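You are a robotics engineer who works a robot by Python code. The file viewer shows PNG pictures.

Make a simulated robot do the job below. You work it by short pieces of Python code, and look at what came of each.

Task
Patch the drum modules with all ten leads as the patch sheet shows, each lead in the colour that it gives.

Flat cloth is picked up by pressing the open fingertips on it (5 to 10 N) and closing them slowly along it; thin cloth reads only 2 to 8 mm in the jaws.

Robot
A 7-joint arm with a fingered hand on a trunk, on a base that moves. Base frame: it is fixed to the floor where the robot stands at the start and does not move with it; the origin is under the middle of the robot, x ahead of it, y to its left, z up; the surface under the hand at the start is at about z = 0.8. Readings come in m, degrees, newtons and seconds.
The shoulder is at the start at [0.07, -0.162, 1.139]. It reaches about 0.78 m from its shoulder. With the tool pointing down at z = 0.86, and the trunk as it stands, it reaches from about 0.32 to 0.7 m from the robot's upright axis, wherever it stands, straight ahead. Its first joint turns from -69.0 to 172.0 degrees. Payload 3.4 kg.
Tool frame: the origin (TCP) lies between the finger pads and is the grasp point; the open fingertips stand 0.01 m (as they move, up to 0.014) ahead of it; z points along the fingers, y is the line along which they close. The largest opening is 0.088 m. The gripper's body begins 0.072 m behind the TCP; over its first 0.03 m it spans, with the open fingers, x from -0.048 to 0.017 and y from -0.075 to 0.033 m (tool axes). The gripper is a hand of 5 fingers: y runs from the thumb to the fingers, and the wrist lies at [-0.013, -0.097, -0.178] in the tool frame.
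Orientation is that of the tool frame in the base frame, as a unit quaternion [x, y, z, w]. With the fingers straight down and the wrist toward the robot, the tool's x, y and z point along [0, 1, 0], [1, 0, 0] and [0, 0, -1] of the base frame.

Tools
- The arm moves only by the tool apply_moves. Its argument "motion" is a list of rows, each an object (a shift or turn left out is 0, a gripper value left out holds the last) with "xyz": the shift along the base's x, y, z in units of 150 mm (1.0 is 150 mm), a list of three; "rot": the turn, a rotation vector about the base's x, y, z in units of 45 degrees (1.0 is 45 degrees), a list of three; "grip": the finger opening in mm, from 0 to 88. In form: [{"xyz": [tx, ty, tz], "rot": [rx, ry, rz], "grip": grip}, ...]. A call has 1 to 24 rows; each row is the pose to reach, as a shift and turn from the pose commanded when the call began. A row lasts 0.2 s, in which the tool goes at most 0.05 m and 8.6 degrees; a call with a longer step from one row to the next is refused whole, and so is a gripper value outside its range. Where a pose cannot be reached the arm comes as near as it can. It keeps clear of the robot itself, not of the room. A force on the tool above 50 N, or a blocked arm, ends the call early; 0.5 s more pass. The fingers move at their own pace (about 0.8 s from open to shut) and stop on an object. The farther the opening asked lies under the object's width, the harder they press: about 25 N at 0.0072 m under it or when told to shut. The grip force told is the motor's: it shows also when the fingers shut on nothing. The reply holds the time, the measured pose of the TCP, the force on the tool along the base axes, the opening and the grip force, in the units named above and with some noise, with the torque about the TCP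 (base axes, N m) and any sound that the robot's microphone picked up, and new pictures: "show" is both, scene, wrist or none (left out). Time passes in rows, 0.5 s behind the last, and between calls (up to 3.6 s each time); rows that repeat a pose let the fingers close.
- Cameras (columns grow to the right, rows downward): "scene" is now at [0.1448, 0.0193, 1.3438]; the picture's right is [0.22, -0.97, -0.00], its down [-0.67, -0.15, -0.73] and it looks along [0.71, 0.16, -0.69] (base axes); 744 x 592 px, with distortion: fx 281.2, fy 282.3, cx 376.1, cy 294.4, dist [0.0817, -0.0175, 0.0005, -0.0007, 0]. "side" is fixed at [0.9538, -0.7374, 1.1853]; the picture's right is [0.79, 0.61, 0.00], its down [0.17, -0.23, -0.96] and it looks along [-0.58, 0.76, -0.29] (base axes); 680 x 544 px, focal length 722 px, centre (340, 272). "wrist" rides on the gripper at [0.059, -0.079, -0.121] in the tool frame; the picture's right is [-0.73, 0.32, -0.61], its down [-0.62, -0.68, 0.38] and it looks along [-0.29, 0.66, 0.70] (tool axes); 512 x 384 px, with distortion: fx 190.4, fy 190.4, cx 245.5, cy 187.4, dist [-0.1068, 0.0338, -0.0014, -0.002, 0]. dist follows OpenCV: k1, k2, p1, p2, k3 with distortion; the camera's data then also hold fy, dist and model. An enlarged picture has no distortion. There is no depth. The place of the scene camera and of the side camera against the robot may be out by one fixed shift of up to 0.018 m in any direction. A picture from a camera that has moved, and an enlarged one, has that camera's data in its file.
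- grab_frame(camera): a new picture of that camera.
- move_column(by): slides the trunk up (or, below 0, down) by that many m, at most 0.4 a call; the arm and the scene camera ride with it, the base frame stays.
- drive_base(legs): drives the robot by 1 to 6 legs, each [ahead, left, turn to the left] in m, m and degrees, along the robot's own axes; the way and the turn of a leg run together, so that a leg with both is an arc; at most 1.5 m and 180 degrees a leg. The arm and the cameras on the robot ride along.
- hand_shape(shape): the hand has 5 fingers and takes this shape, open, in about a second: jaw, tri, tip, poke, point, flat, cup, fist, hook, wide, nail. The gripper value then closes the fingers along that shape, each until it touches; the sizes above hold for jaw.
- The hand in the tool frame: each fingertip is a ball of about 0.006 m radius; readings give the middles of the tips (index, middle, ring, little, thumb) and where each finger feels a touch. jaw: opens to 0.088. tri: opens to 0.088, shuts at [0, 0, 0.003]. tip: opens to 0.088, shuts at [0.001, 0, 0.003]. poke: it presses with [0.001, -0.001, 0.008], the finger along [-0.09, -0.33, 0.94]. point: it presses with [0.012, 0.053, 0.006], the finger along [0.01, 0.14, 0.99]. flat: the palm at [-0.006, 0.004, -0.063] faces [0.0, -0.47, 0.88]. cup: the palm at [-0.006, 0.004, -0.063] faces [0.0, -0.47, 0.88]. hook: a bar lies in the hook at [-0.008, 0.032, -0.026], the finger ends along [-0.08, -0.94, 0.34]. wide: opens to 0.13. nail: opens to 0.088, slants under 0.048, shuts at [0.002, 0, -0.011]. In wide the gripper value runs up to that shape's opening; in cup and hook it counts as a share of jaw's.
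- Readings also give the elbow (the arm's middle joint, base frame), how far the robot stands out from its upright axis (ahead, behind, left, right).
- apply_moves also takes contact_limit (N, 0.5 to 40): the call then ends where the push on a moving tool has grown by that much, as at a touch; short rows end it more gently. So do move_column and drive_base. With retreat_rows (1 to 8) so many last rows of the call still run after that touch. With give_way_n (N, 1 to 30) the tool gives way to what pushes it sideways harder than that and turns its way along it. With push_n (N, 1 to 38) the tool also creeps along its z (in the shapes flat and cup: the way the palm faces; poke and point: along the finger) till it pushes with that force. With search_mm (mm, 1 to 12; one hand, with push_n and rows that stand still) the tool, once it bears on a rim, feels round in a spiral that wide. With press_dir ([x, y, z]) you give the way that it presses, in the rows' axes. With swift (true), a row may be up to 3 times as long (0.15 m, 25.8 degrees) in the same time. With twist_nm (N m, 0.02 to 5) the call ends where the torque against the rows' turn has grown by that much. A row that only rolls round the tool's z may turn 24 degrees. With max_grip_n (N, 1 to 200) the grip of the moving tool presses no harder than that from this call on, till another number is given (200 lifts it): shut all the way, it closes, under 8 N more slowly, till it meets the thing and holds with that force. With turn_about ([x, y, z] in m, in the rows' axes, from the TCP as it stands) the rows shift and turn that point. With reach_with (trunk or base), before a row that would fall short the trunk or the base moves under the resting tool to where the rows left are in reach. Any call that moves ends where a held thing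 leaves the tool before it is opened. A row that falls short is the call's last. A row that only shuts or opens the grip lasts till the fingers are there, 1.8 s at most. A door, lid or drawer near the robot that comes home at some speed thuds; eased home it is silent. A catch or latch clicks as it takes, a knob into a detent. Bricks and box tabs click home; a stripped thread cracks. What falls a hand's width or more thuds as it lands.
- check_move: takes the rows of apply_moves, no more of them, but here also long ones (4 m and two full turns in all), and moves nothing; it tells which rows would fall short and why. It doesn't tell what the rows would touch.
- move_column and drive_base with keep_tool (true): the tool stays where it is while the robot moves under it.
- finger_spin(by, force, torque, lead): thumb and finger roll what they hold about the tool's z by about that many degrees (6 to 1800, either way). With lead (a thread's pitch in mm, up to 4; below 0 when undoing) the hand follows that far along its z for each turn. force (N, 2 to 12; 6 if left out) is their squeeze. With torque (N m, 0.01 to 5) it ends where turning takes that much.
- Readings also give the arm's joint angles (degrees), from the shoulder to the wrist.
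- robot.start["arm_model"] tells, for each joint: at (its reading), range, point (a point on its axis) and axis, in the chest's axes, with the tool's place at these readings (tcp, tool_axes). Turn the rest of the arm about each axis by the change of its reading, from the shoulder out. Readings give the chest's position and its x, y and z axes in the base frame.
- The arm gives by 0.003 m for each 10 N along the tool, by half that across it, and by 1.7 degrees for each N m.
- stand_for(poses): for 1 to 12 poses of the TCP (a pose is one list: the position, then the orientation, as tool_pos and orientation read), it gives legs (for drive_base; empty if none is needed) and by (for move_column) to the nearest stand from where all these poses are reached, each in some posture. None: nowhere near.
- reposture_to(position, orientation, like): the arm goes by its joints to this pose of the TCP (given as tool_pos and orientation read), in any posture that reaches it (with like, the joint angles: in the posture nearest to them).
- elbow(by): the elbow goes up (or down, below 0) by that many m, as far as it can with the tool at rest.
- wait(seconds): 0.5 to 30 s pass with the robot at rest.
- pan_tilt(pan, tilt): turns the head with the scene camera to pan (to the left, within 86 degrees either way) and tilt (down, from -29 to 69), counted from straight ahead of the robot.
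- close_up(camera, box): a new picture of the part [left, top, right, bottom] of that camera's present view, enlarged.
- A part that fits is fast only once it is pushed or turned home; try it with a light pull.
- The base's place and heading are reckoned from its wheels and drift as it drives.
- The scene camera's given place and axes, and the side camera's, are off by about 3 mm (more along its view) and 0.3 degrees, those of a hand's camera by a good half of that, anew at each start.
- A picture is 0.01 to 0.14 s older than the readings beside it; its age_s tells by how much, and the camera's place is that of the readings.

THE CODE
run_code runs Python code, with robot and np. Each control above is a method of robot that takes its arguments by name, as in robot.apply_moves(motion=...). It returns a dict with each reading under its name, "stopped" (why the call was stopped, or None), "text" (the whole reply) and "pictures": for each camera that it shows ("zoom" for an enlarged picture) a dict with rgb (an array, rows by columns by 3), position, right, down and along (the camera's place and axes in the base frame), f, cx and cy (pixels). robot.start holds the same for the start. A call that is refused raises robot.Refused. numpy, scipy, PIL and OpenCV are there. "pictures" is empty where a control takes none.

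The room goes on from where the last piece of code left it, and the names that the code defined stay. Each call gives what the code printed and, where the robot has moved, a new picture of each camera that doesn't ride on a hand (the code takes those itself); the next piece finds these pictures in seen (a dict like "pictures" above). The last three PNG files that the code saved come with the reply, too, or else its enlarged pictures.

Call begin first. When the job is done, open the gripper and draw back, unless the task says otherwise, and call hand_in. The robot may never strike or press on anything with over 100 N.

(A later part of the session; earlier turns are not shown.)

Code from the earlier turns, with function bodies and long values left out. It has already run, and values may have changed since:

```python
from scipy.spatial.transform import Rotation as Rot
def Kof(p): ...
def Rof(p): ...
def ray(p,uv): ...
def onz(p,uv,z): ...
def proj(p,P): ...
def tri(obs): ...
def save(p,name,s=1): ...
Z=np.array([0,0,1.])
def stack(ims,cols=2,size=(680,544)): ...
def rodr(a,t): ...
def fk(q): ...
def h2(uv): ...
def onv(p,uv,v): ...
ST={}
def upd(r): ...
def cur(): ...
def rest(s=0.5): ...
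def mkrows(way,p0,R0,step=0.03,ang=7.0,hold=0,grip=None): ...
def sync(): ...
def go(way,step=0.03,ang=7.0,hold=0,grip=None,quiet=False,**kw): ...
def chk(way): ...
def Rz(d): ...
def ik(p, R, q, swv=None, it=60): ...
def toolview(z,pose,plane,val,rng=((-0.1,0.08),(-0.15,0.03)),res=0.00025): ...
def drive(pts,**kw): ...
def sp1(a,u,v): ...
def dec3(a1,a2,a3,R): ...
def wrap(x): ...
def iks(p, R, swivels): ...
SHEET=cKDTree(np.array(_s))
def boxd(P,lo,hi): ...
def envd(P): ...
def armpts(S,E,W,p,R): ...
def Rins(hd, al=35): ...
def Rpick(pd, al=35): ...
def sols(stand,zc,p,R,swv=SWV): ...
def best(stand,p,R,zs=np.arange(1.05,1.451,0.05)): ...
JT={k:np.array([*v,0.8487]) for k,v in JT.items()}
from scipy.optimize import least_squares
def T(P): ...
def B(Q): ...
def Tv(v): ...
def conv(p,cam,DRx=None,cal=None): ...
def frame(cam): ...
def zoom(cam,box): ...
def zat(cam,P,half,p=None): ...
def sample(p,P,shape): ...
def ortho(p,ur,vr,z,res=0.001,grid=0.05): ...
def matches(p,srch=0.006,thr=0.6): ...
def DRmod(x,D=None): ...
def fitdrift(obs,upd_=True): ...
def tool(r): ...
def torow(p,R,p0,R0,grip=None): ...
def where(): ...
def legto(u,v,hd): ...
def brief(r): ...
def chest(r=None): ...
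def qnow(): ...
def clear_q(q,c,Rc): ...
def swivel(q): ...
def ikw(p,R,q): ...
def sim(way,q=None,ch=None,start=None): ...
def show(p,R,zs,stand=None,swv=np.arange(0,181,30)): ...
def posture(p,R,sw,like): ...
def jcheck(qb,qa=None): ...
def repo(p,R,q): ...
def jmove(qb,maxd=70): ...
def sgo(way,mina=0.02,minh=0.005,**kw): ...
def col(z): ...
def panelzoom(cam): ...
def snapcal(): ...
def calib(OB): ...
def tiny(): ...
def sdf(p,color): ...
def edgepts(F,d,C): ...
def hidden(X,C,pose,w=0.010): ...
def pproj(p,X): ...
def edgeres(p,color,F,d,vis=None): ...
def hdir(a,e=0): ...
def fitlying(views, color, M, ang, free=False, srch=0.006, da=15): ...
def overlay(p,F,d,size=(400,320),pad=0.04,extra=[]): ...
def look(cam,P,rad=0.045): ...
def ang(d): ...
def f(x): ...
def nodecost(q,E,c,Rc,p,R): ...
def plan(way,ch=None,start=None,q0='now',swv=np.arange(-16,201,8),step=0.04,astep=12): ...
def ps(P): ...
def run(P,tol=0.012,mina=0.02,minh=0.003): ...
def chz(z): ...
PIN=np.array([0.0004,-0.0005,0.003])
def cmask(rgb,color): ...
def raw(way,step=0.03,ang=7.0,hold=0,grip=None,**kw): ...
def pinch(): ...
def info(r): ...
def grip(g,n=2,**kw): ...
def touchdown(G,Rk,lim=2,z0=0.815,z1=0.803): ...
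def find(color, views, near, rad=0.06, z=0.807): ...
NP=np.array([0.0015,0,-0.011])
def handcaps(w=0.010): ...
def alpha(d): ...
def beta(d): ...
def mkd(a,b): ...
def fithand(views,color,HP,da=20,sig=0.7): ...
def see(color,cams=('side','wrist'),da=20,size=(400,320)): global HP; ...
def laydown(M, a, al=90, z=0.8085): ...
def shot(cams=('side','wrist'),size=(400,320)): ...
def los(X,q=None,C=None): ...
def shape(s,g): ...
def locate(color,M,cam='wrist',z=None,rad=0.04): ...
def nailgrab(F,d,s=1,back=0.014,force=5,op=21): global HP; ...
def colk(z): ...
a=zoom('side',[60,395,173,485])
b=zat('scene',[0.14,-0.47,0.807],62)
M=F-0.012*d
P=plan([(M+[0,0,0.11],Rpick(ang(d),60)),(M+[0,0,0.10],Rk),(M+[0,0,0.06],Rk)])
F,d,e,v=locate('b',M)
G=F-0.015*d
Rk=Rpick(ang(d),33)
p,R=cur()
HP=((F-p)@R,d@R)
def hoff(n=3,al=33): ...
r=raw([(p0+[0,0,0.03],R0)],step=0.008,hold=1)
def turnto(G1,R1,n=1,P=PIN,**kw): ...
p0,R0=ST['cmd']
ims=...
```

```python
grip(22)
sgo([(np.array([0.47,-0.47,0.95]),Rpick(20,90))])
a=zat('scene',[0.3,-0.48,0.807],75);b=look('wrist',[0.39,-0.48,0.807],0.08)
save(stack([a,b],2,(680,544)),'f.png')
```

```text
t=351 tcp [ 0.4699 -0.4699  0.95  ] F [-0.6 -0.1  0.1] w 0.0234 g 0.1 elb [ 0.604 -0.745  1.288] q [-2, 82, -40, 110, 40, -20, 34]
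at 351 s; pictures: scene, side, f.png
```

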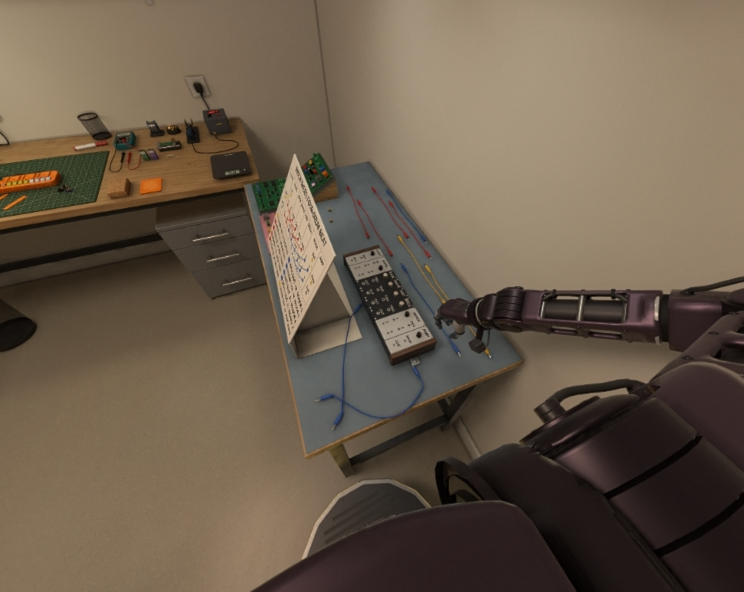

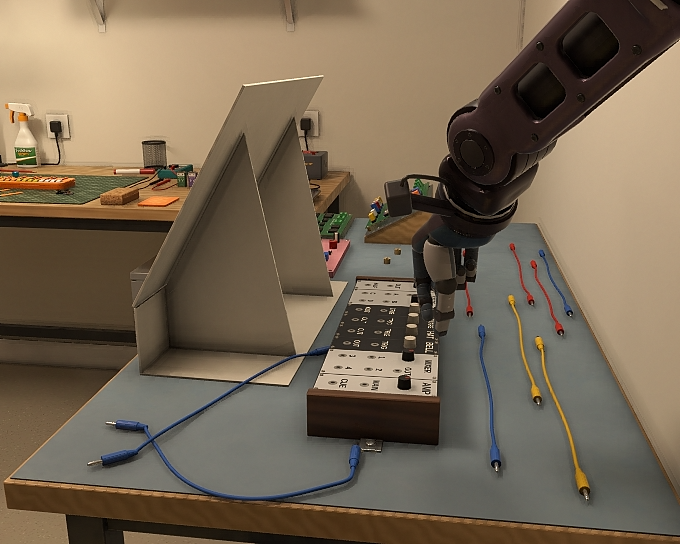

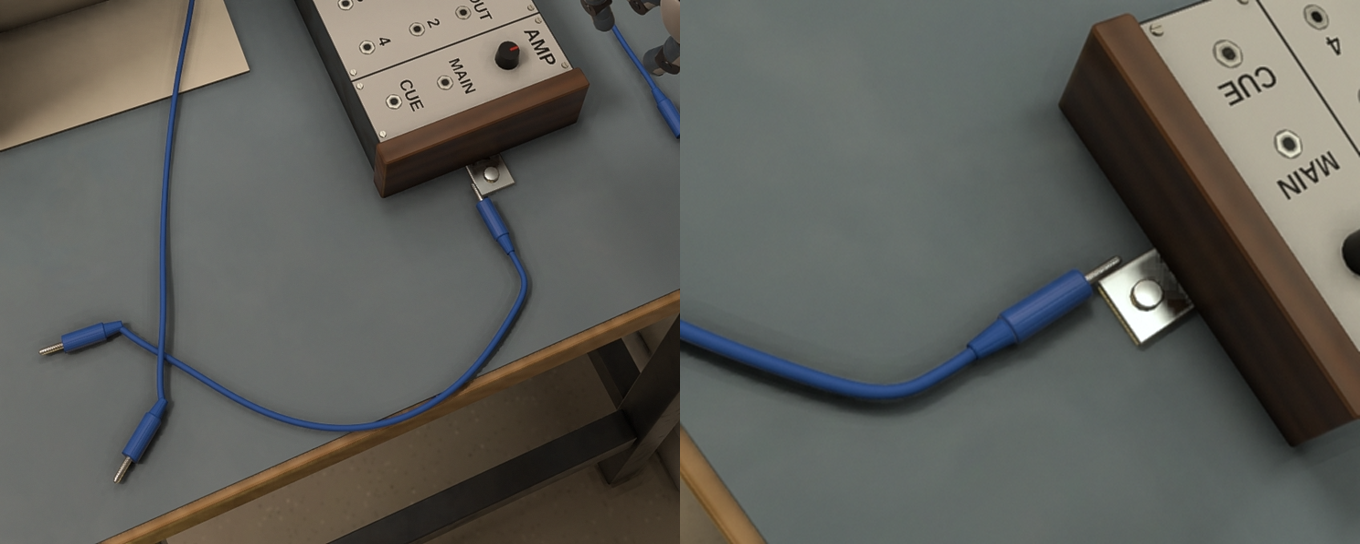

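```python
F,d,e,v=locate('b',[0.393,-0.483,0.807]);M=F-0.012*d;Rk=Rpick(ang(d),-90)
P=plan([(np.array([0.43,-0.48,0.93]),Rpick(-30,90)),(M+[0,0,0.08]-Rk@NP,Rk)]);print(ps(P))
def pitched(a,el,s=1,al=90):
    # hand for a plug held at angle al (s=+1: pin toward -x), pin heading a, pin el degrees below the horizontal
    R=Rpick(a,al*s);ax=np.cross(Z,hdir(a));return Rot.from_rotvec(ax*np.radians(el)).as_matrix()@R
R2=pitched(70,42,-1);G2=np.array([0.27,-0.43,0.83])
for z in (1.35,1.42):
    print(z,ps(plan([(M+[0,-0.02,0.04]-Rk@NP,Rk),(np.array([0.3,-0.47,0.85])-R2@NP,R2),(G2-R2@NP,R2)],chz(z),(M-Rk@NP,Rk),None)))
```

```text
plug mid [ 0.4004 -0.484   0.807 ] ang 92.6 err 0.17
{'ok': True, 'cost': 125.3, 'arm': 0.047, 'hand': 0.077, 'self': 0.003, 'marg': 0, 'jump': 159, 'q0': array([-17.,  75., -21., 113.,  30., -32.,  44.]), 'q1': array([  74.,   37., -137.,  102., -127.,   78.,   -2.])}
1.35 {'ok': False, 'cost': 1000000000.0, 'why': 'no solution at row 6/9 [ 0.2971 -0.478   0.8428]'}
1.42 {'ok': False, 'cost': 1000000000.0, 'why': 'no solution at row 5/9 [ 0.323  -0.4849  0.8411]'}
at 351 s; pictures: 465_zoom.png
```

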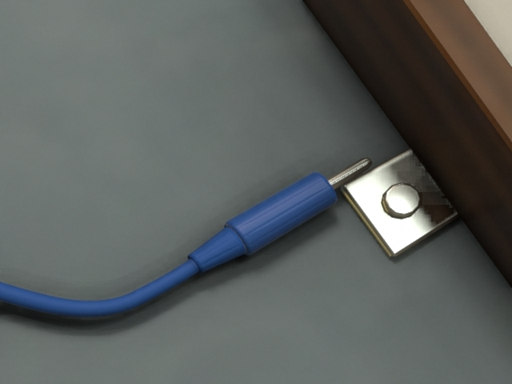

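```python
def nailgrab(F,d,al=90,back=0.014,force=5,op=21,lift=0.024):
    global HP
    Rk=Rpick(ang(d),al);G=F-back*d;z=G[2]
    G[2]=z+0.03;sgo([(G-Rk@NP,Rk)],quiet=True,grip=op)
    G[2]=z+0.009;sgo([(G-Rk@NP,Rk)],step=0.012,quiet=True,minh=-0.003)
    G[2]=z-0.005;r=raw([(G-Rk@NP,Rk)],step=0.0012,contact_limit=3);print('touch',(cur()[0]+Rk@NP).round(4),bool(r['stopped']))
    r=grip(0,6,max_grip_n=force,push_n=3,press_dir=[0,0,-1])
    p,R=cur();HP=((F-p)@R,d@R)
    r=raw([(p+[0,0,lift],R)],step=0.008,hold=1);info(r)
    assert r['grip_width']>0.001 and not r['stopped'],'lost'
    return r
Rk=Rpick(ang(d),72)
P=plan([(M+[0,-0.005,0.09]-Rk@NP,Rk)]);print(ps(P));run(P);shape('nail',21);rest()
F,d,e,v=locate('b',M);print('knuckles',[(F-0.015*d-Rk@NP+Rk@np.array(k)).round(3) for k in [(-0.046,0.012,-0.036),(-0.034,0.021,-0.027)]])
save(overlay(v,F,d),'f.png')
R2=pitched(0,42,1,72);G2=np.array([0.42,-0.51,0.83])
print(sim([(M-Rk@NP,Rk),(M+[0,-0.02,0.03]-Rk@NP,Rk),(np.array([0.43,-0.51,0.85]),Rpick(0,72)),(G2-R2@NP,R2)]))
```

```text
{'ok': True, 'cost': 5.2, 'arm': 0.047, 'hand': 0.086, 'self': 0.165, 'marg': 28, 'jump': 37, 'q0': array([-17.,  74., -20., 107.,  60., -23.,  -3.]), 'q1': array([  -6.,   54.,  -18.,   93.,   92.,  -53., -102.])}
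t=355 tcp [ 0.3992 -0.4841  0.8853] F [ 0.4 -0.  -0.5] w 0.0234 g 0.0 elb [ 0.543 -0.761  1.157] q [-7, 53, -17, 94, 91, -53, -102] 
plug mid [ 0.3979 -0.4846  0.807 ] ang 92.7 err 0.20
knuckles [array([ 0.384, -0.451,  0.845]), array([ 0.376, -0.46 ,  0.833])]
{'q': array([-18.,  17.,  21.,  86.,  63., -51., -30.]), 'arm': 0.091, 'hand': 0.016, 'marg': 23, 'err': 0.0, 'jump': 12, 'sw': 41}
at 359 s; pictures: scene, side, f.png
```

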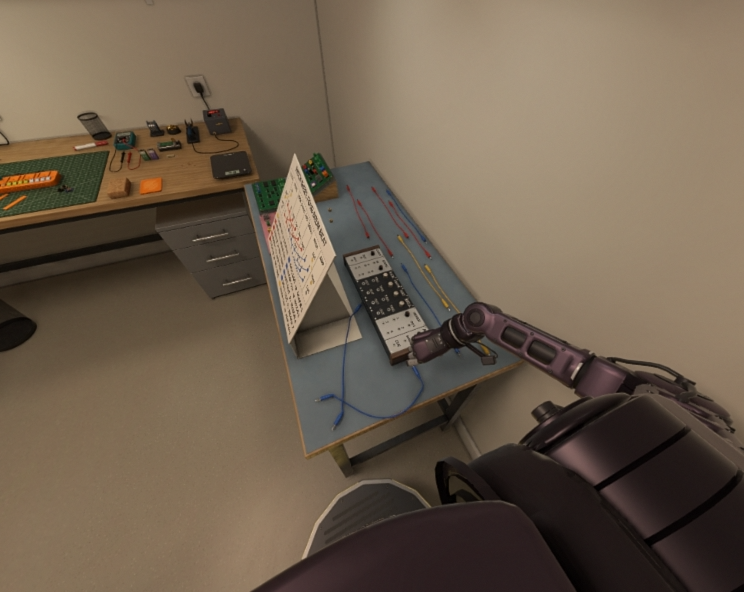

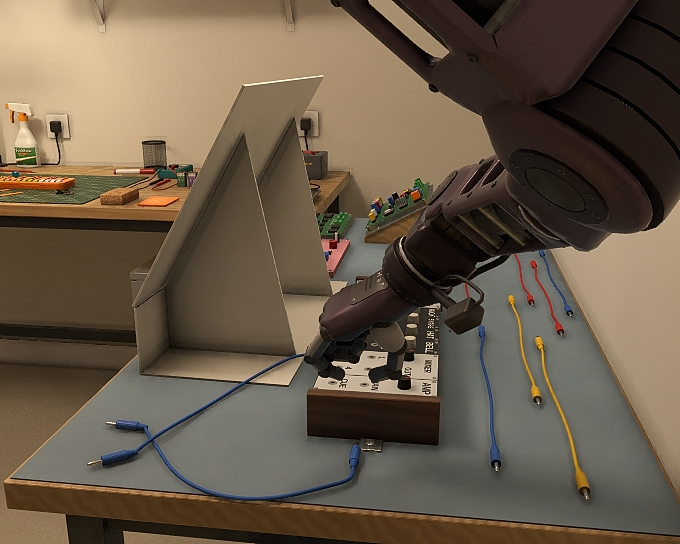

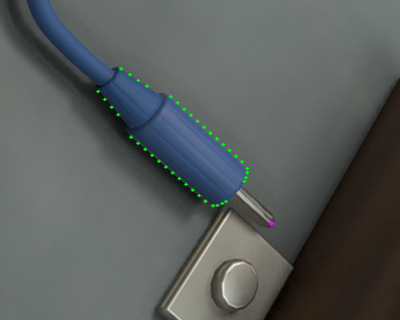

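```python
r=nailgrab(F,d,al=72,back=0.016)
p,R=ST['cmd']
r=sgo([(p+[0,-0.015,0.01],R)]+turnto([0.42,-0.51,0.85],Rpick(0,72),P=NP),step=0.02,ang=5,quiet=True);info(r)
R2=pitched(0,45,1,72)
r=sgo(turnto([0.40,-0.51,0.845],R2,P=NP),step=0.02,ang=4);info(r)
p,R=ST['cmd']
r=raw([(p+[0,0,-0.025],R)],step=0.002,contact_limit=1.2);info(r);print(cur()[0]+R@NP)
ims=shot(('side',),(500,400))
r=grip(22,4);p,R=ST['cmd']
r=raw([(p-R[:,2]*0.03,R),(p-R[:,2]*0.03+[0,0,0.04],R)],step=0.01)
ims.append(look('side',p,0.07))
save(stack(ims,2,(500,400)),'f.png')
```

```text
touch [ 0.3979 -0.4873  0.8102] True
w 0.0056 g 3.4 F [ 0.5 -0.7 -0.8] tips [0.004, 0.0071, -0.0113] [0.002, -0.0116, -0.0123] touch [[0.0026, 0.0028, -0.0092], None, None, None, [0.0029, -0.0071, -0.0104]] 
w 0.0056 g 3.8 F [-0.2  0.3 -0.3] tips [0.004, 0.0071, -0.0113] [0.002, -0.0116, -0.0123] touch [[0.0018, 0.0027, -0.0097], None, None, None, [0.0034, -0.0074, -0.0103]] 
t=375 tcp [ 0.3974 -0.5119  0.8339] F [1.1 0.5 0.6] w 0.0056 g 3.5 elb [ 0.472 -0.844  1.1  ] q [-23, 32, 4, 91, 71, -36, -15] 
w 0.0056 g 3.5 F [1.1 0.5 0.6] tips [0.004, 0.0071, -0.0113] [0.002, -0.0116, -0.0123] touch [[0.0028, 0.0021, -0.0089], None, None, None, [0.0032, -0.0067, -0.0097]] 
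w 0.0056 g 2.8 F [-0.3  0.1 -0.2] tips [0.0032, 0.0059, -0.0109] [0.002, -0.0116, -0.0123] touch [[0.0005, 0.0023, -0.0086], None, None, None, [0.0015, -0.0071, -0.0074]] 
[ 0.4002 -0.5113  0.8189]
at 382 s; pictures: scene, side, f.png
```

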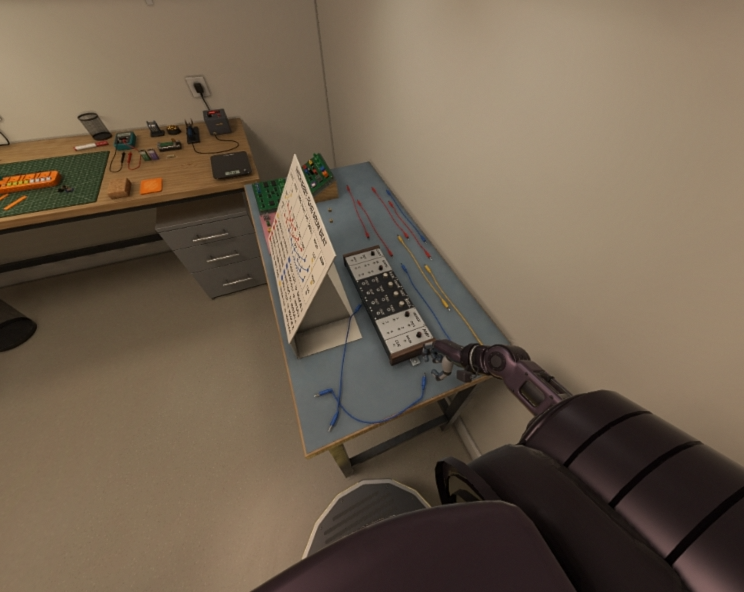

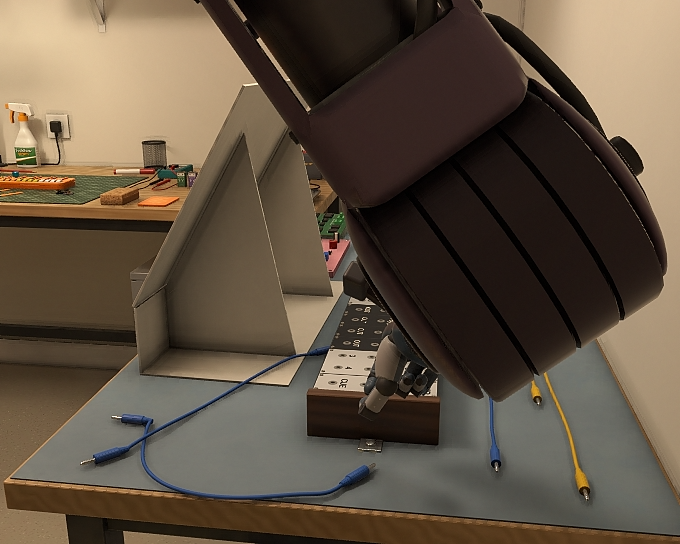

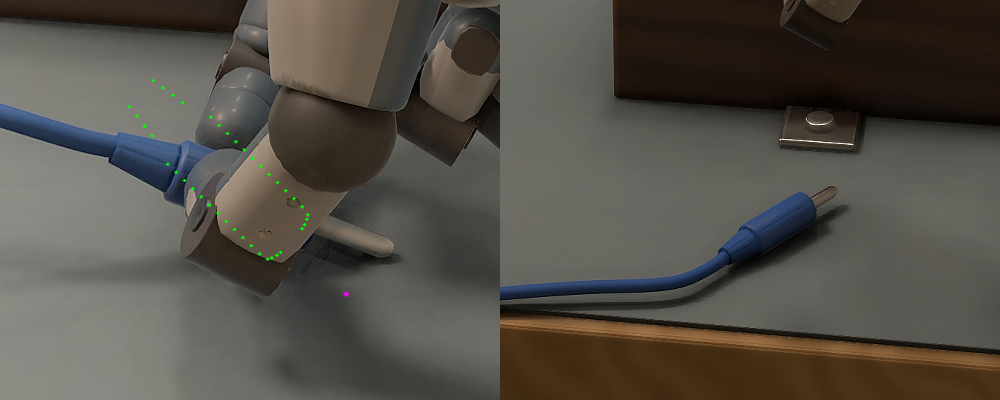

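```python
p,R=ST['cmd'];sgo([(np.array([0.42,-0.51,0.89]),Rpick(30,85))],quiet=True)
F,d,e,v=locate('b',[0.40,-0.51,0.807]);M=F-0.012*d;Rk=Rpick(ang(d),80)
sgo([(M+[0,0,0.07]-Rk@NP,Rk)],quiet=True);rest()
F,d,e,v=locate('b',M)
print('knuckles',[(F-0.015*d-Rk@NP+Rk@np.array(k)).round(3) for k in [(-0.046,0.012,-0.036),(-0.034,0.025,-0.027),(0,0.047,-0.025)]])
save(overlay(v,F,d),'f.png')
```

```text
plug mid [ 0.404  -0.5173  0.807 ] ang 55.5 err 0.17
plug mid [ 0.4045 -0.5175  0.807 ] ang 55.3 err 0.18
knuckles [array([ 0.417, -0.478,  0.84 ]), array([ 0.4  , -0.479,  0.829]), array([ 0.364, -0.494,  0.821])]
at 386 s; pictures: scene, side, f.png
```

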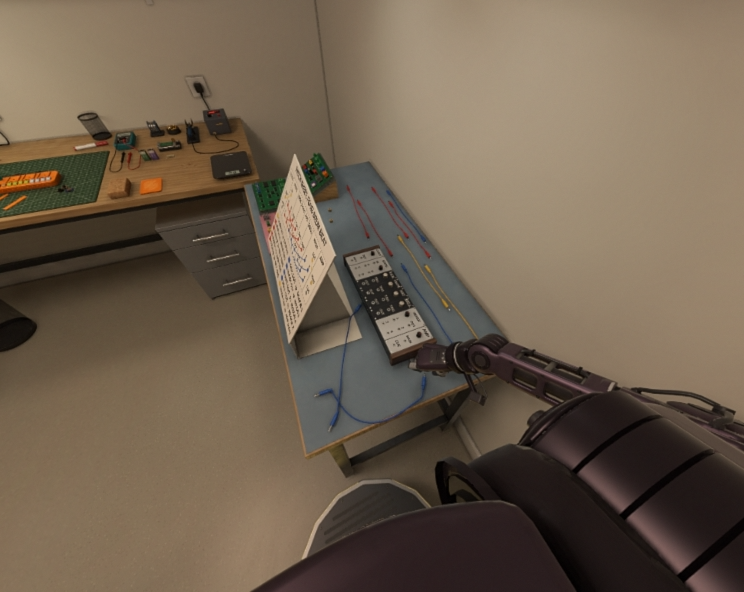

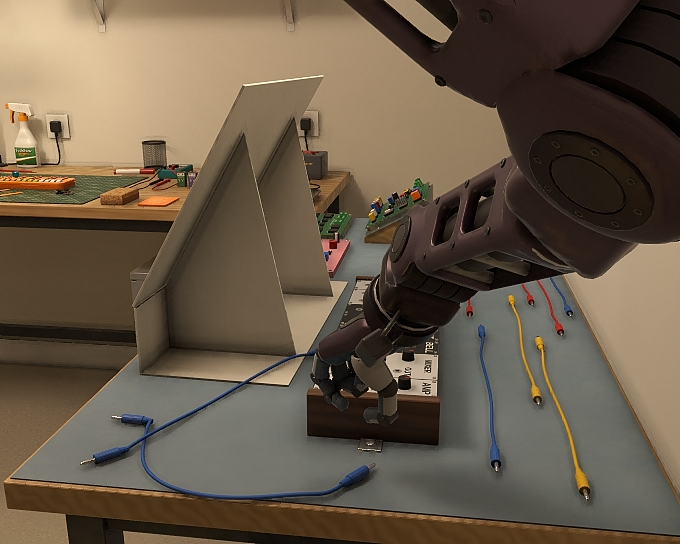

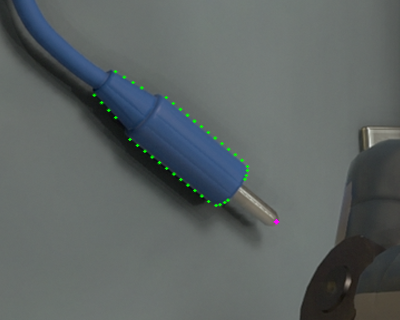

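```python
r=nailgrab(F,d,al=80,back=0.015)
r=sgo(turnto([0.41,-0.50,0.90],Rpick(20,80),P=NP),step=0.02,ang=5,quiet=True);info(r)
R2=pitched(5,20,1,80)
r=sgo(turnto([0.48,-0.385,0.90],R2,P=NP),step=0.02,ang=4,quiet=True);info(r)
R2=pitched(5,38,1,80)
r=sgo(turnto([0.512,-0.378,0.86],R2,P=NP),step=0.015,ang=4);info(r)
save(stack([look('side',[0.5,-0.38,0.85],0.07),look('wrist',[0.5,-0.38,0.85],0.06)],2,(500,400)),'f.png')
```

```text
touch [ 0.402  -0.5209  0.8087] True
w 0.0054 g 3.0 F [-0.7  0.6 -0.2] tips [0.0025, 0.0066, -0.0103] [0.0013, -0.012, -0.0117] touch [[0.003, 0.0024, -0.0097], None, None, None, [0.002, -0.0067, -0.0103]] 
w 0.0054 g 3.0 F [-0.4 -0.1 -0.4] tips [0.0025, 0.0066, -0.0103] [0.0013, -0.012, -0.0117] touch [[0.0032, 0.0033, -0.0085], None, None, None, [0.0015, -0.0074, -0.0102]] 
w 0.0054 g 3.1 F [-0.5  0.1  0.3] tips [0.0025, 0.0066, -0.0103] [0.0013, -0.012, -0.0117] touch [[0.0031, 0.0026, -0.0091], None, None, None, [0.0026, -0.0067, -0.01]] 
t=401 tcp [ 0.5083 -0.3785  0.848 ] F [-0.2 -0.3  0.5] w 0.0038 g 3.4 elb [ 0.474 -0.655  1.123] q [20, 34, 8, 36, 80, -59, -51] 
w 0.0038 g 3.4 F [-0.2 -0.3  0.5] tips [0.003, 0.0059, -0.009] [0.0015, -0.0117, -0.0111] touch [[0.0017, 0.0012, -0.008], None, None, None, [0.002, -0.0067, -0.0093]]
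at 401 s; pictures: scene, side, f.png
```

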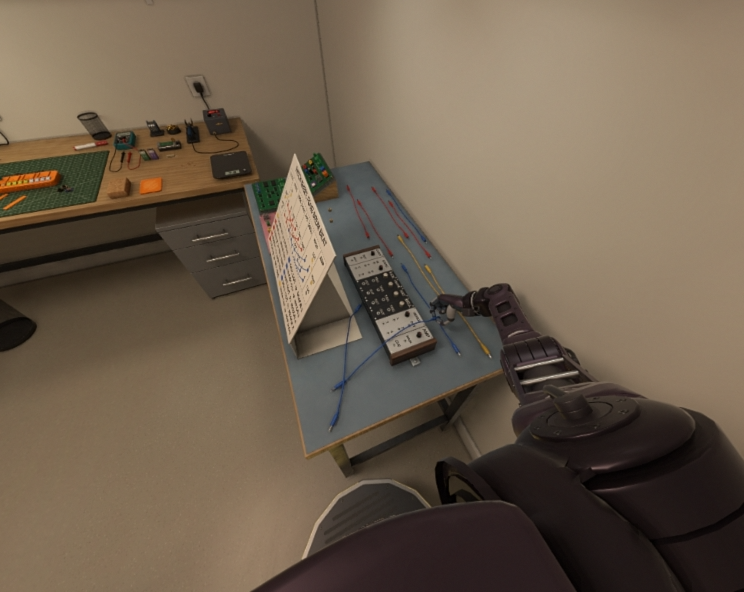

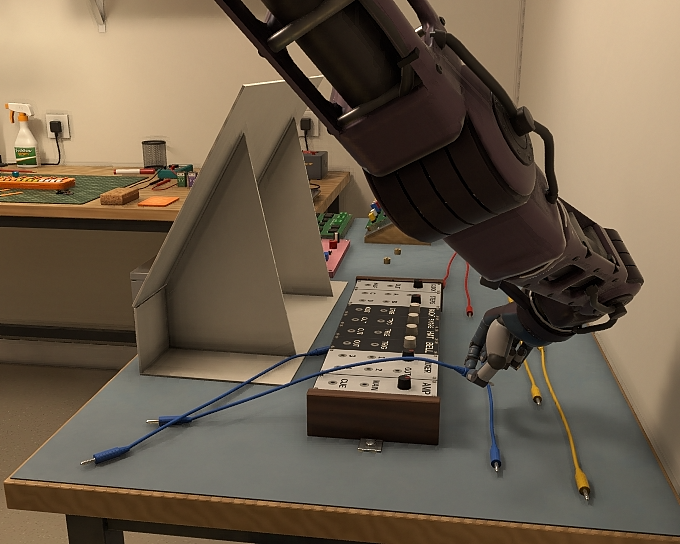

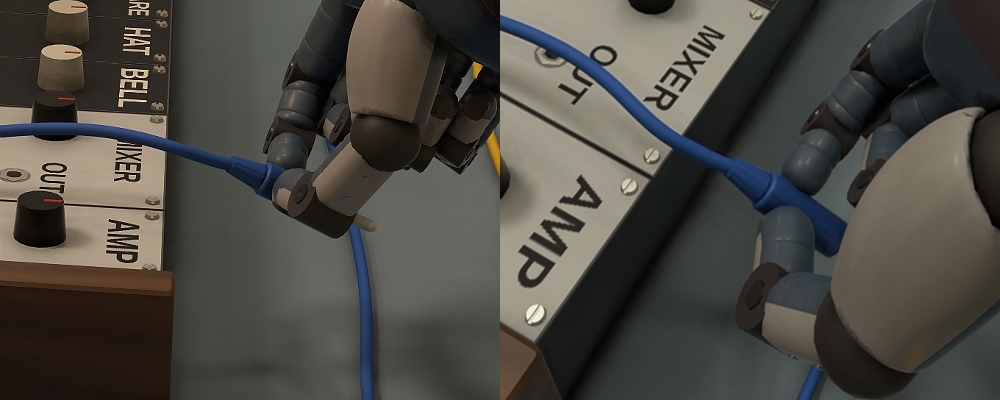

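```python
colk(1.29)
p,R=ST['cmd'];G=np.array([0.507,-0.378,0.825])
r=raw([(G-R@NP,R)],step=0.004,contact_limit=2);info(r)
ims=[look('side',[0.5,-0.38,0.83],0.06)]
r=grip(20,4);p,R=ST['cmd']
r=raw([(p-R[:,2]*0.02+[0,0,0.01],R),(p-R[:,2]*0.02+[0,0,0.06],R)],step=0.01,hold=1)
ims+=[look('side',[0.5,-0.38,0.83],0.06),look('wrist',[0.5,-0.38,0.83],0.06)]
save(stack(ims,3,(500,400)),'f.png')
```

```text
w 0.0038 g 3.5 F [ 0.1 -0.2 -0.2] tips [0.003, 0.0059, -0.009] [0.0015, -0.0117, -0.0111] touch [[0.0012, 0.0022, -0.0078], None, None, None, [0.0025, -0.0068, -0.0094]]
at 410 s; pictures: scene, side, f.png
```

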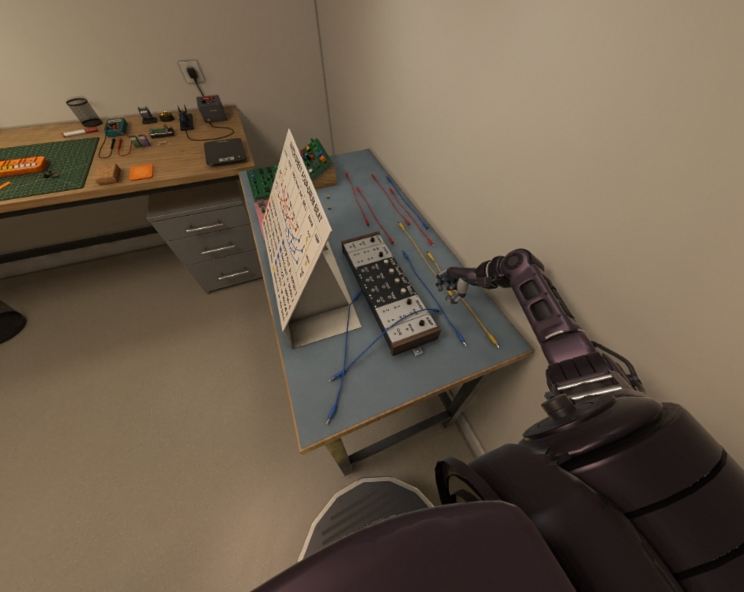

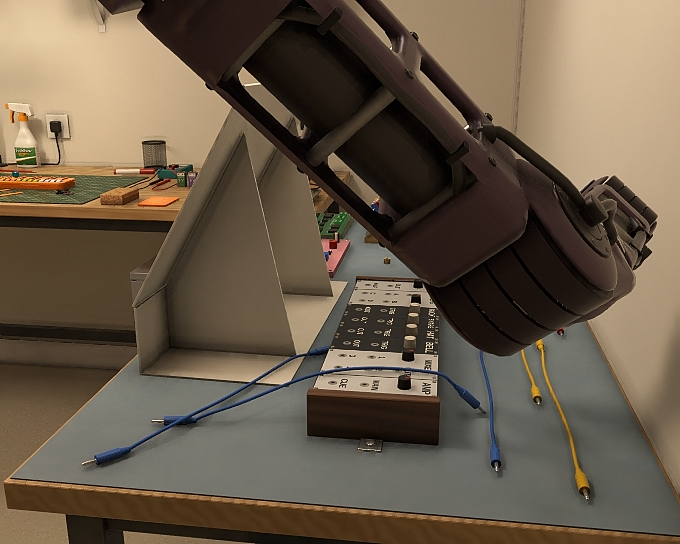

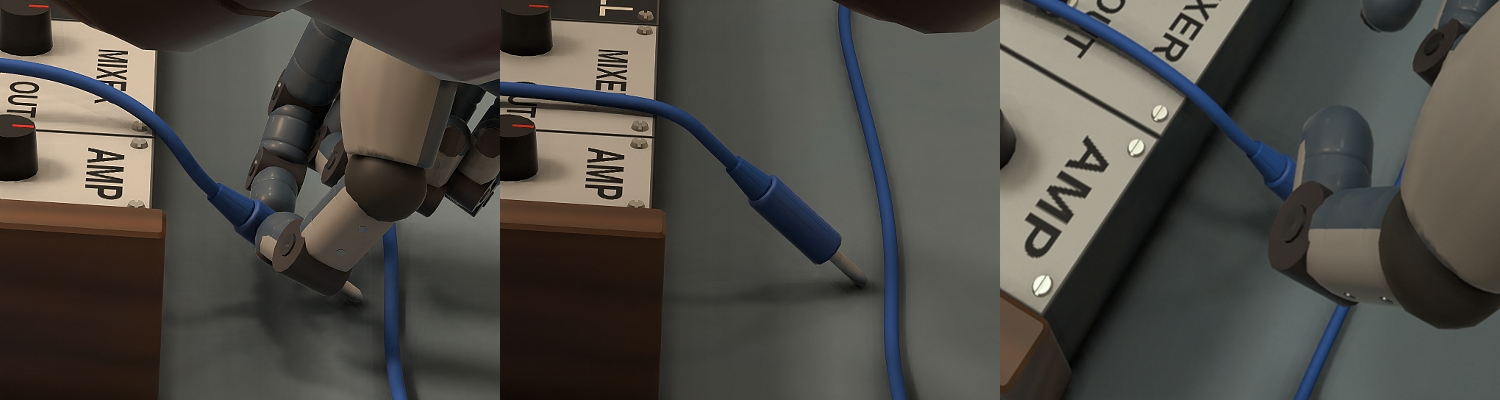

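```python
def cr(a,b): return np.array([a[1]*b[2]-a[2]*b[1],a[2]*b[0]-a[0]*b[2],a[0]*b[1]-a[1]*b[0]])
_s=np.linspace(0.001,0.022,12);_t=np.linspace(0.027,0.033,4);_rt=0.0039-(_t-0.024)*0.125;_ph=np.radians([20,35,50,60,120,130,145,160])
EP=np.r_[np.c_[-_s,_s*0+.005,_s*0],np.c_[-_s,_s*0-.005,_s*0],np.c_[-_t,_rt,_t*0],np.c_[-_t,-_rt,_t*0],np.c_[_ph*0,.005*np.cos(_ph),.005*np.sin(_ph)]]
def edgepts(F,d,C):
    w=F-0.012*d-C;w=w/np.sqrt(w@w);n=cr(d,w);n/=np.sqrt(n@n);m=cr(n,d)
    if m@(d-w*(d@w))<0: m=-m
    return F+EP@np.array([d,n,m])
def elev(d): return np.degrees(np.arcsin(d[2]))
def fitfree(views,color,F0,d0,tipz=None,sig=0.6,rng=0.004,da=12):
    c0=F0-0.012*d0;e1=cr(d0,Z) if abs(d0[2])<0.99 else np.array([1.,0,0]);e1/=np.linalg.norm(e1);e2=cr(e1,d0);n=len(views)
    def un(x): d=d0+np.radians(x[3])*e1+np.radians(x[4])*e2;d=d/np.sqrt(d@d);return c0+x[:3]/1e3+0.012*d,d
    def world(x,i): F,d=un(x);return F+(x[5+2*i]*views[i]['right']+x[6+2*i]*views[i]['down'])/1e3,d
    def getvis(x): return [~hidden(edgepts(*world(x,i),v['position']),v['position'],v['pose'],v['w']) for i,v in enumerate(views)]
    def g(x,vis):
        F,d=un(x);pr=[x[5:]/sig*0.5,x[:3]/20,x[3:5]/60]
        if tipz is not None: pr.append([((F+0.013*d)[2]-tipz)*1e3/0.7*0.5])
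        return np.concatenate([edgeres(v,color,*world(x,i),vis[i]) for i,v in enumerate(views)]+pr)
    rs=np.random.RandomState(0);x0=np.zeros(5+2*n);vis=getvis(x0)
    X=[x0]+[np.r_[rs.uniform(-1,1,3)*rng*1e3,rs.uniform(-da,da,2),np.zeros(2*n)] for _ in range(300)]
    X.sort(key=lambda x:np.minimum(abs(g(x,vis)),3).sum());res=[]
    for x in X[:4]:
        for fs in (1.5,0.5):
            vis=getvis(x);h=lambda x:g(x,vis)
            s=least_squares(h,x,jac=lambda x:np.array([(h(x+0.05*e)-h(x-0.05*e))/0.1 for e in np.eye(len(x))]).T,loss='soft_l1',f_scale=fs,max_nfev=12);x=s.x
        m=sum(v.sum() for v in vis);res.append(((s.cost+0.3)/max(m,1),x,m))
    sc,x,m=min(res,key=lambda r:r[0]);F,d=un(x);ST['fit']=[world(x,i) for i in range(n)]
    print('tip',F+0.014*d,'ang %.1f el %.1f'%(ang(d),elev(d)),'n',m,'score %.3f'%sc,'offs',x[5:].round(1))
    return F,d
def ovs(vs,size=(400,320),pad=0.04): return [overlay(v,*w,size,pad) for v,w in zip(vs,ST['fit'])]
def Rgrasp(d,al):
    y=cr(Z,d);y/=np.linalg.norm(y);h=cr(y,d);a=np.radians(al)   # h: below the plug
    return np.c_[-d*np.sin(a)+h*np.cos(a),y,d*np.cos(a)+h*np.sin(a)]
d=hdir(5,-42);F=np.array([0.527,-0.376,0.804])-0.014*d
Rk=Rgrasp(d,32);G=F-0.015*d
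print(Rk.round(2))
P=plan([(G+[0,0,0.07]-Rk@PIN,Rk)],swv=np.arange(64,140,8));print(ps(P));run(P);shape('tri',24);r=rest();print(r['fingertips'],los(G))
vs=[look('side',G),look('wrist',G),look('scene',G)]
F,d=fitfree(vs[:2],'b',F,d,tipz=0.8038)
save(stack(ovs(vs[:2])+[overlay(vs[2],F,d)],3,(400,320)),'f.png')
```

```text
[[-0.96 -0.09  0.27]
 [-0.08  1.    0.02]
 [-0.28  0.   -0.96]]
{'ok': True, 'cost': 1.9, 'arm': 0.082, 'hand': 0.069, 'self': 0.158, 'marg': 23, 'jump': 18, 'q0': array([  3.,  52.,  -3.,  80.,  76., -52., -12.]), 'q1': array([  1.,  50., -11., 100.,  25., -58.,  15.])}
t=412 tcp [ 0.5045 -0.3774  0.8965] F [-0.5 -0.3 -0.3] w 0.0207 g 0.1 elb [ 0.535 -0.735  1.089] q [1, 50, -10, 101, 25, -58, 14] 
[[0.0069, 0.0178, 0.0028], [-0.0081, 0.0183, 0.0027], [-0.0209, -0.0054, -0.0475], [-0.0304, -0.0069, -0.0521], [-0.0004, -0.0195, 0.0016]] 0.037300424527548164
tip [ 0.5297 -0.368   0.803 ] ang 9.4 el -43.7 n 80 score 0.056 offs [-0.1 -0.3 -0.3  0.3]
at 415 s; pictures: scene, side, f.png
```

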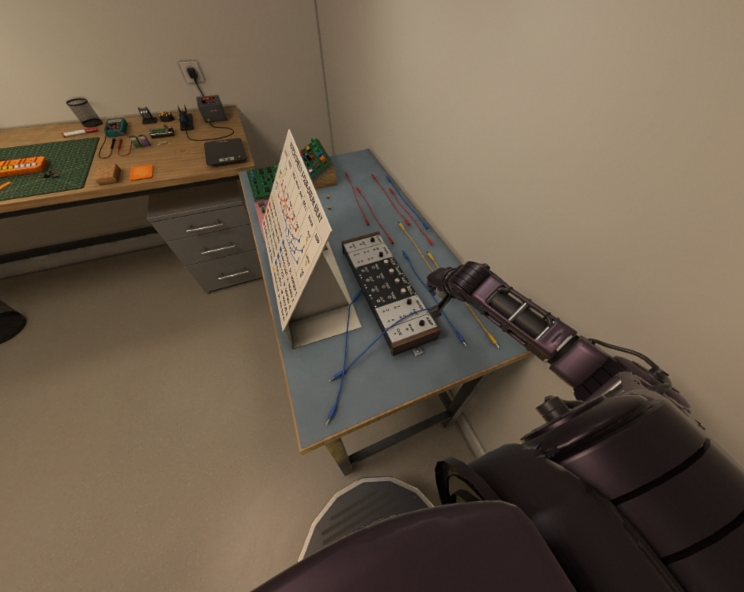

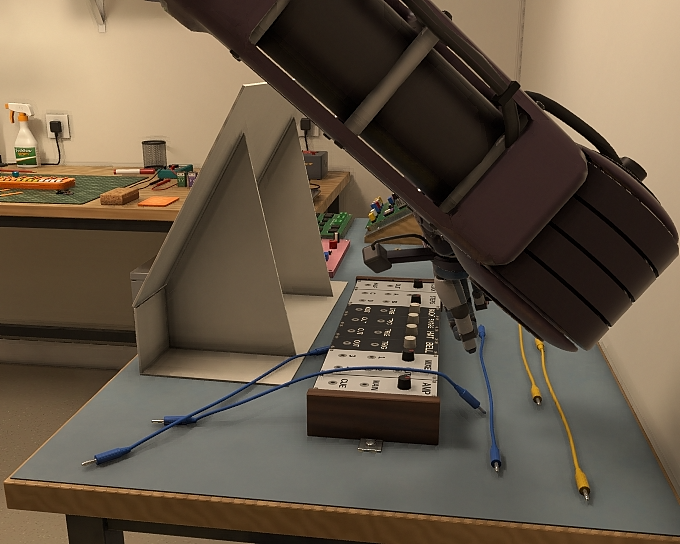

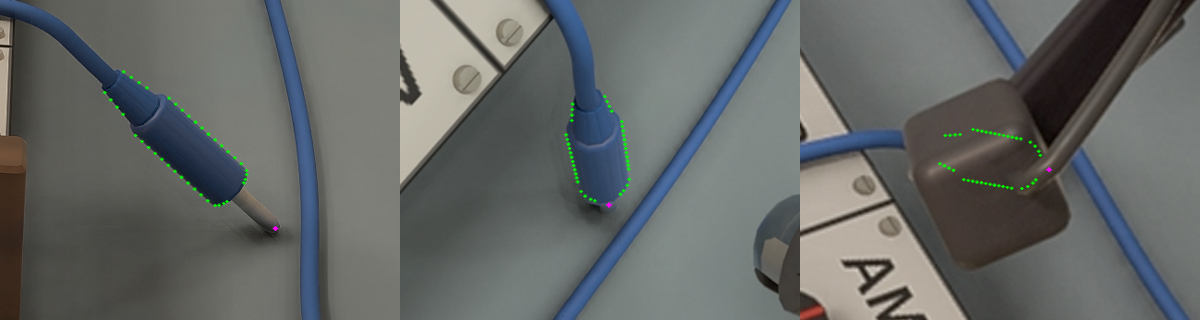

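```python
def handcaps(w=0.010,shp=None):
    shp=shp or ST['r']['shape'];e=(max(w,0.006)/2-0.005)*1e3
    th=[((0,-11.5-e,3),(0,-20-e*.7,-14),7),((0,-20-e*.7,-14),(3,-26,-41),8),((3,-26,-41),(8,-22,-75),12)]
    mid=[((-11,25,-23),(-8,2,-24),6.5),((-8,2,-24),(-7,-3,-40),6),((-11,25,-23),(-9,27,-66),7)]
    if shp=='nail':
        L=[((1,-11-e,-11),(2,-29-e,-13),7),((2,-29-e,-13),(4,-34-e*.5,-40),8),((4,-34-e*.5,-40),(8,-22,-75),12),((2,9+e,-10),(3,22+e,-11),6.3),((3,22+e,-11),(4,38+e*.6,-25),6.5),((4,38+e*.6,-25),(7,27,-66),7)]+mid
    elif shp=='tri':
        L=th+[((7,11+e,3),(7,17+e*.8,-8),6.3),((7,17+e*.8,-8),(7,24+e*.5,-24),6.5),((7,24+e*.5,-24),(7,27,-66),7),((-8,11+e,3),(-8,20+e*.8,-6),6.3),((-8,20+e*.8,-6),(-9,30+e*.5,-23),6.5),((-9,30+e*.5,-23),(-9,27,-66),7)]
    else:
        L=th+[((0,11+e,3),(1,17+e*.8,-8),6.3),((1,17+e*.8,-8),(3,24+e*.5,-24),6.5),((3,24+e*.5,-24),(7,27,-66),7)]+mid
    L+=[((-26,21,-27),(-22,-2,-29),6.5),((-22,-2,-29),(-20,-6,-46),6),((-26,21,-27),(-26,23,-66),7),
       ((-38,12,-36),(-33,-3,-36),6.5),((-33,-3,-36),(-31,-7,-52),6),((-38,12,-36),(-40,16,-68),7),
       ((8,-22,-62),(8,-22,-80),14),((-12,5,-78),(-12,-30,-100),27),((-12,-30,-100),(-13,-97,-178),38),((62,-86,-129),(62,-86,-128),16)]
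    P=[];r=[]
    for a,b,rr in L:
        a=np.array(a)/1e3;b=np.array(b)/1e3;n=int(np.linalg.norm(b-a)/(rr*0.0005))+2
        P+=list(np.linspace(a,b,n));r+=[rr/1e3]*n
    return np.array(P),np.array(r)
KN=[(0.445,v) for v in(-0.061,-0.1355,-0.174,-0.215,-0.256,-0.297,-0.3355,-0.4095)]
DONE=[]
def cyl(P,c,r,z0,z1): return np.hypot(np.maximum(np.hypot(P[:,0]-c[0],P[:,1]-c[1])-r,0),np.maximum(np.maximum(z0-P[:,2],P[:,2]-z1),0))
def handclear(p,R,w=0.01,shp=None,skip=None):
    L,r=handcaps(w,shp);P=L@R.T+p;D={'mat':P[:,2]-0.802,'case':boxd(P,[0.346,-0.443,0.8],[0.479,-0.028,0.847]),'cheek':np.minimum(boxd(P,[0.342,-0.444,0.8],[0.482,-0.431,0.853]),boxd(P,[0.342,-0.04,0.8],[0.482,-0.027,0.853])),
      'knob':np.min([cyl(P,k,0.0075,0.84,0.862) for k in KN],axis=0),'wall':0.698-P[:,0],'sheet':SHEET.query(P)[0]-0.004}
    for k in DONE:
        if k!=skip: D[k]=np.minimum(cyl(P,JT[k],0.005,0.84,0.873),cyl(P,JT[k],0.0035,0.84,0.883))
    out=sorted([(round(float((v-r).min()*1e3),1),k,(L[(v-r).argmin()]*1e3).round().astype(int).tolist()) for k,v in D.items()])
    return out[:3]
TP=np.array([-0.0005,-0.0005,0.003])
for al in (20,25,30,35):
    for b in (0.012,0.015):
        Rk=Rgrasp(d,al);print(al,b,handclear(F-b*d-Rk@TP,Rk,0.02))
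```

```text
20 0.012 [(-0.9, 'case', [7, 27, -34]), (9.3, 'mat', [7, 16, 3]), (17.1, 'knob', [8, -22, -62])]
20 0.015 [(-1.9, 'case', [7, 27, -30]), (11.4, 'mat', [7, 16, 3]), (16.2, 'knob', [8, -22, -62])]
25 0.012 [(2.1, 'case', [7, 27, -30]), (9.9, 'mat', [7, 16, 3]), (22.7, 'knob', [8, -22, -62])]
25 0.015 [(1.0, 'case', [7, 27, -27]), (12.0, 'mat', [7, 16, 3]), (21.8, 'knob', [8, -22, -62])]
30 0.012 [(5.0, 'case', [7, 27, -30]), (10.5, 'mat', [7, 16, 3]), (25.9, 'cheek', [3, -26, -41])]
30 0.015 [(3.5, 'case', [7, 27, -27]), (12.6, 'mat', [7, 16, 3]), (25.2, 'cheek', [3, -26, -41])]
35 0.012 [(7.8, 'case', [7, 27, -27]), (11.2, 'mat', [7, 16, 3]), (28.5, 'cheek', [3, -26, -41])]
35 0.015 [(6.2, 'case', [7, 26, -24]), (13.2, 'mat', [7, 16, 3]), (27.8, 'cheek', [3, -26, -41])]
at 415 s; pictures: none, as the robot has not moved
```

```python
def info(r):
    f=lambda x:None if x is None else (np.array(x)*1e3).round(1).tolist()
    t=r.get('touch') or [None]*5;I=(0,1,4) if r['shape']=='tri' else (0,4)
    print('w %.4f g %.1f'%(r['grip_width'],r['grasp_force']),'F',Tv(r['force']).round(1),'tips',[f(r['fingertips'][i]) for i in I],'touch',[f(t[i]) for i in I],'OTHER TOUCH %s'%t if any(t[i] is not None for i in range(5) if i not in I) else '',r['stopped'] or '')
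Rk=Rgrasp(d,30);G=F-0.015*d;p=G-Rk@TP
sgo([(p-Rk[:,2]*0.035,Rk)],grip=21,quiet=True)
r=raw([(p,Rk)],step=0.004,hold=1,contact_limit=2);info(r);print((cur()[0]-p)*1e3)
ims=[look('side',G,0.04)]
r=grip(0,8,max_grip_n=8);info(r)
p,R=cur();HP=((F-p)@R,d@R);print(HP)
ims+=shot(('side','wrist'))
p,R=ST['cmd'];r=raw([(p+[0,0,0.03],R)],step=0.008,hold=2);info(r)
ims+=[frame('wrist')]+shot(('side','wrist'))
save(stack(ims,3,(400,320)),'f.png')
```

```text
w 0.0221 g 0.0 F [0.6 0.6 0.3] tips [[6.8, 16.4, 2.7], [-8.4, 16.0, 2.5], [-0.4, -17.4, 1.5]] touch [None, None, None]  
[-0.6494  0.1795  1.2489]
w 0.0035 g 6.7 F [-0.   0.4  0.2] tips [[6.6, 4.7, 2.8], [-9.0, 6.0, 3.1], [0.9, -9.0, 2.4]] touch [[5.4, 3.9, -0.2], [-6.7, 4.1, 4.2], [-1.1, -4.2, 3.4]]  
(array([-0.0081, -0.0004,  0.0175]), array([-0.4993,  0.0036,  0.8664]))
w 0.0040 g 5.7 F [-0.4  0.  -0.2] tips [[6.6, 4.7, 2.8], [-9.0, 6.0, 3.1], [0.2, -9.2, 1.7]] touch [[4.8, 2.5, 1.3], [-5.4, 4.5, 4.2], [0.1, -5.0, 2.0]]
at 423 s; pictures: scene, side, f.png
```

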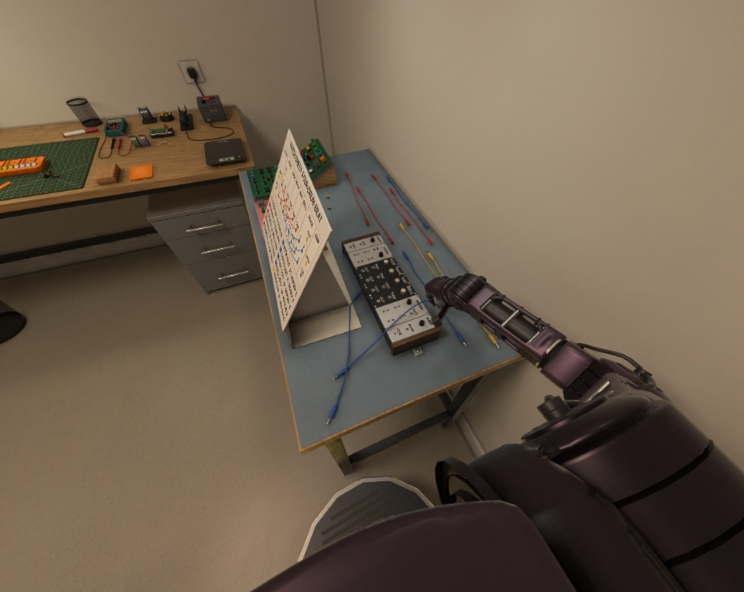

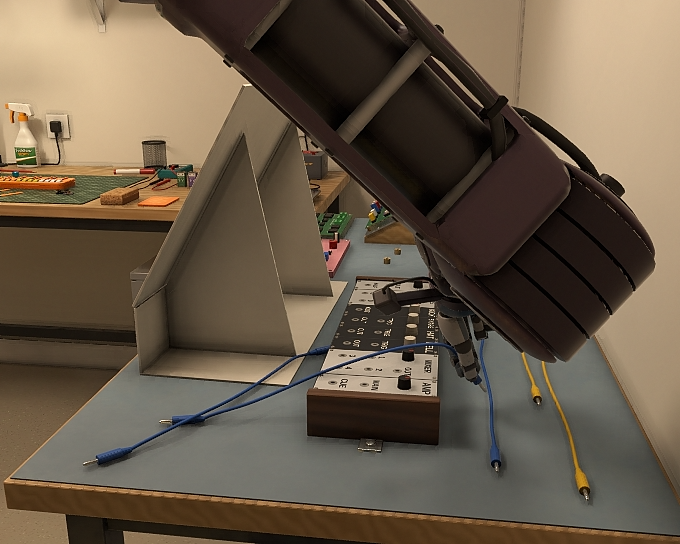

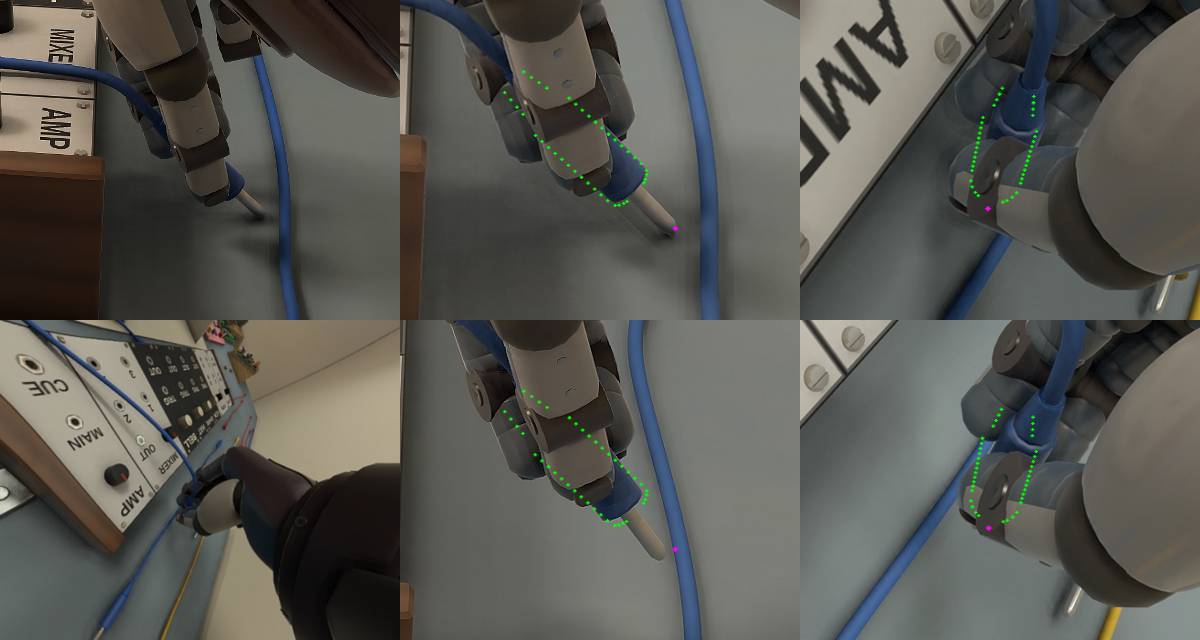

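```python
r=grip(0,5,max_grip_n=14);info(r)
p,R=ST['cmd'];sgo([(p+[0,0,0.04],R)],quiet=True)
G=np.array([0.41,-0.38,0.905])
r=sgo(turnto(G,Rins(110,18)),step=0.02,ang=5,hold=1);info(r);ims=shot(('wrist',))
for hd in (75,110,75,90):
    r=sgo(turnto(G,Rins(hd,18)),ang=5,hold=1,quiet=True);info(r);ims+=shot(('wrist',))
print(los(G));ims+=shot(('side',))
save(stack(ims,3,(400,320)),'f.png')
```

```text
w 0.0009 g 14.0 F [-0.2  0.4 -0.2] tips [[6.3, -0.3, 1.5], [-8.3, 1.7, 0.7], [0.7, 0.6, -0.5]] touch [None, [-1.9, 14.1, -4.6], None]  stopped in row 5: the held thing left the tool; the commanded pose is now the measured one
t=428 tcp [ 0.4107 -0.3798  0.9087] F [-0.3  0.5  0. ] w 0.0000 g 6.3 elb [ 0.492 -0.748  1.045] q [-2, 38, -1, 107, 34, -61, 35] 
w 0.0000 g 6.3 F [-0.3  0.5  0. ] tips [[7.0, 0.6, 2.9], [-8.4, -1.5, 3.0], [0.9, -0.1, -0.6]] touch [None, [-1.4, 13.5, -4.6], None]  
w 0.0000 g 5.8 F [ 1.  -0.4 -0.1] tips [[7.0, 0.6, 2.9], [-8.4, -1.5, 3.0], [0.9, -0.1, -0.6]] touch [None, [-0.3, 14.0, -5.5], None]  
w 0.0000 g 6.4 F [ 0.4 -0.1 -0.1] tips [[7.0, 0.6, 2.9], [-8.4, -1.5, 3.0], [0.9, -0.1, -0.6]] touch [None, [-1.8, 13.2, -5.1], None]  
w 0.0000 g 5.8 F [ 0.3  0.2 -0.4] tips [[7.0, 0.6, 2.9], [-8.4, -1.5, 3.0], [0.9, -0.1, -0.6]] touch [None, [-1.8, 14.1, -5.1], None]  
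w 0.0000 g 6.3 F [-0.7  0.2  1.4] tips [[7.0, 0.6, 2.9], [-8.4, -1.5, 3.0], [0.9, -0.1, -0.6]] touch [None, [-3.4, 12.9, -4.6], None]  
-0.03966307123380654
at 436 s; pictures: scene, side, f.png
```

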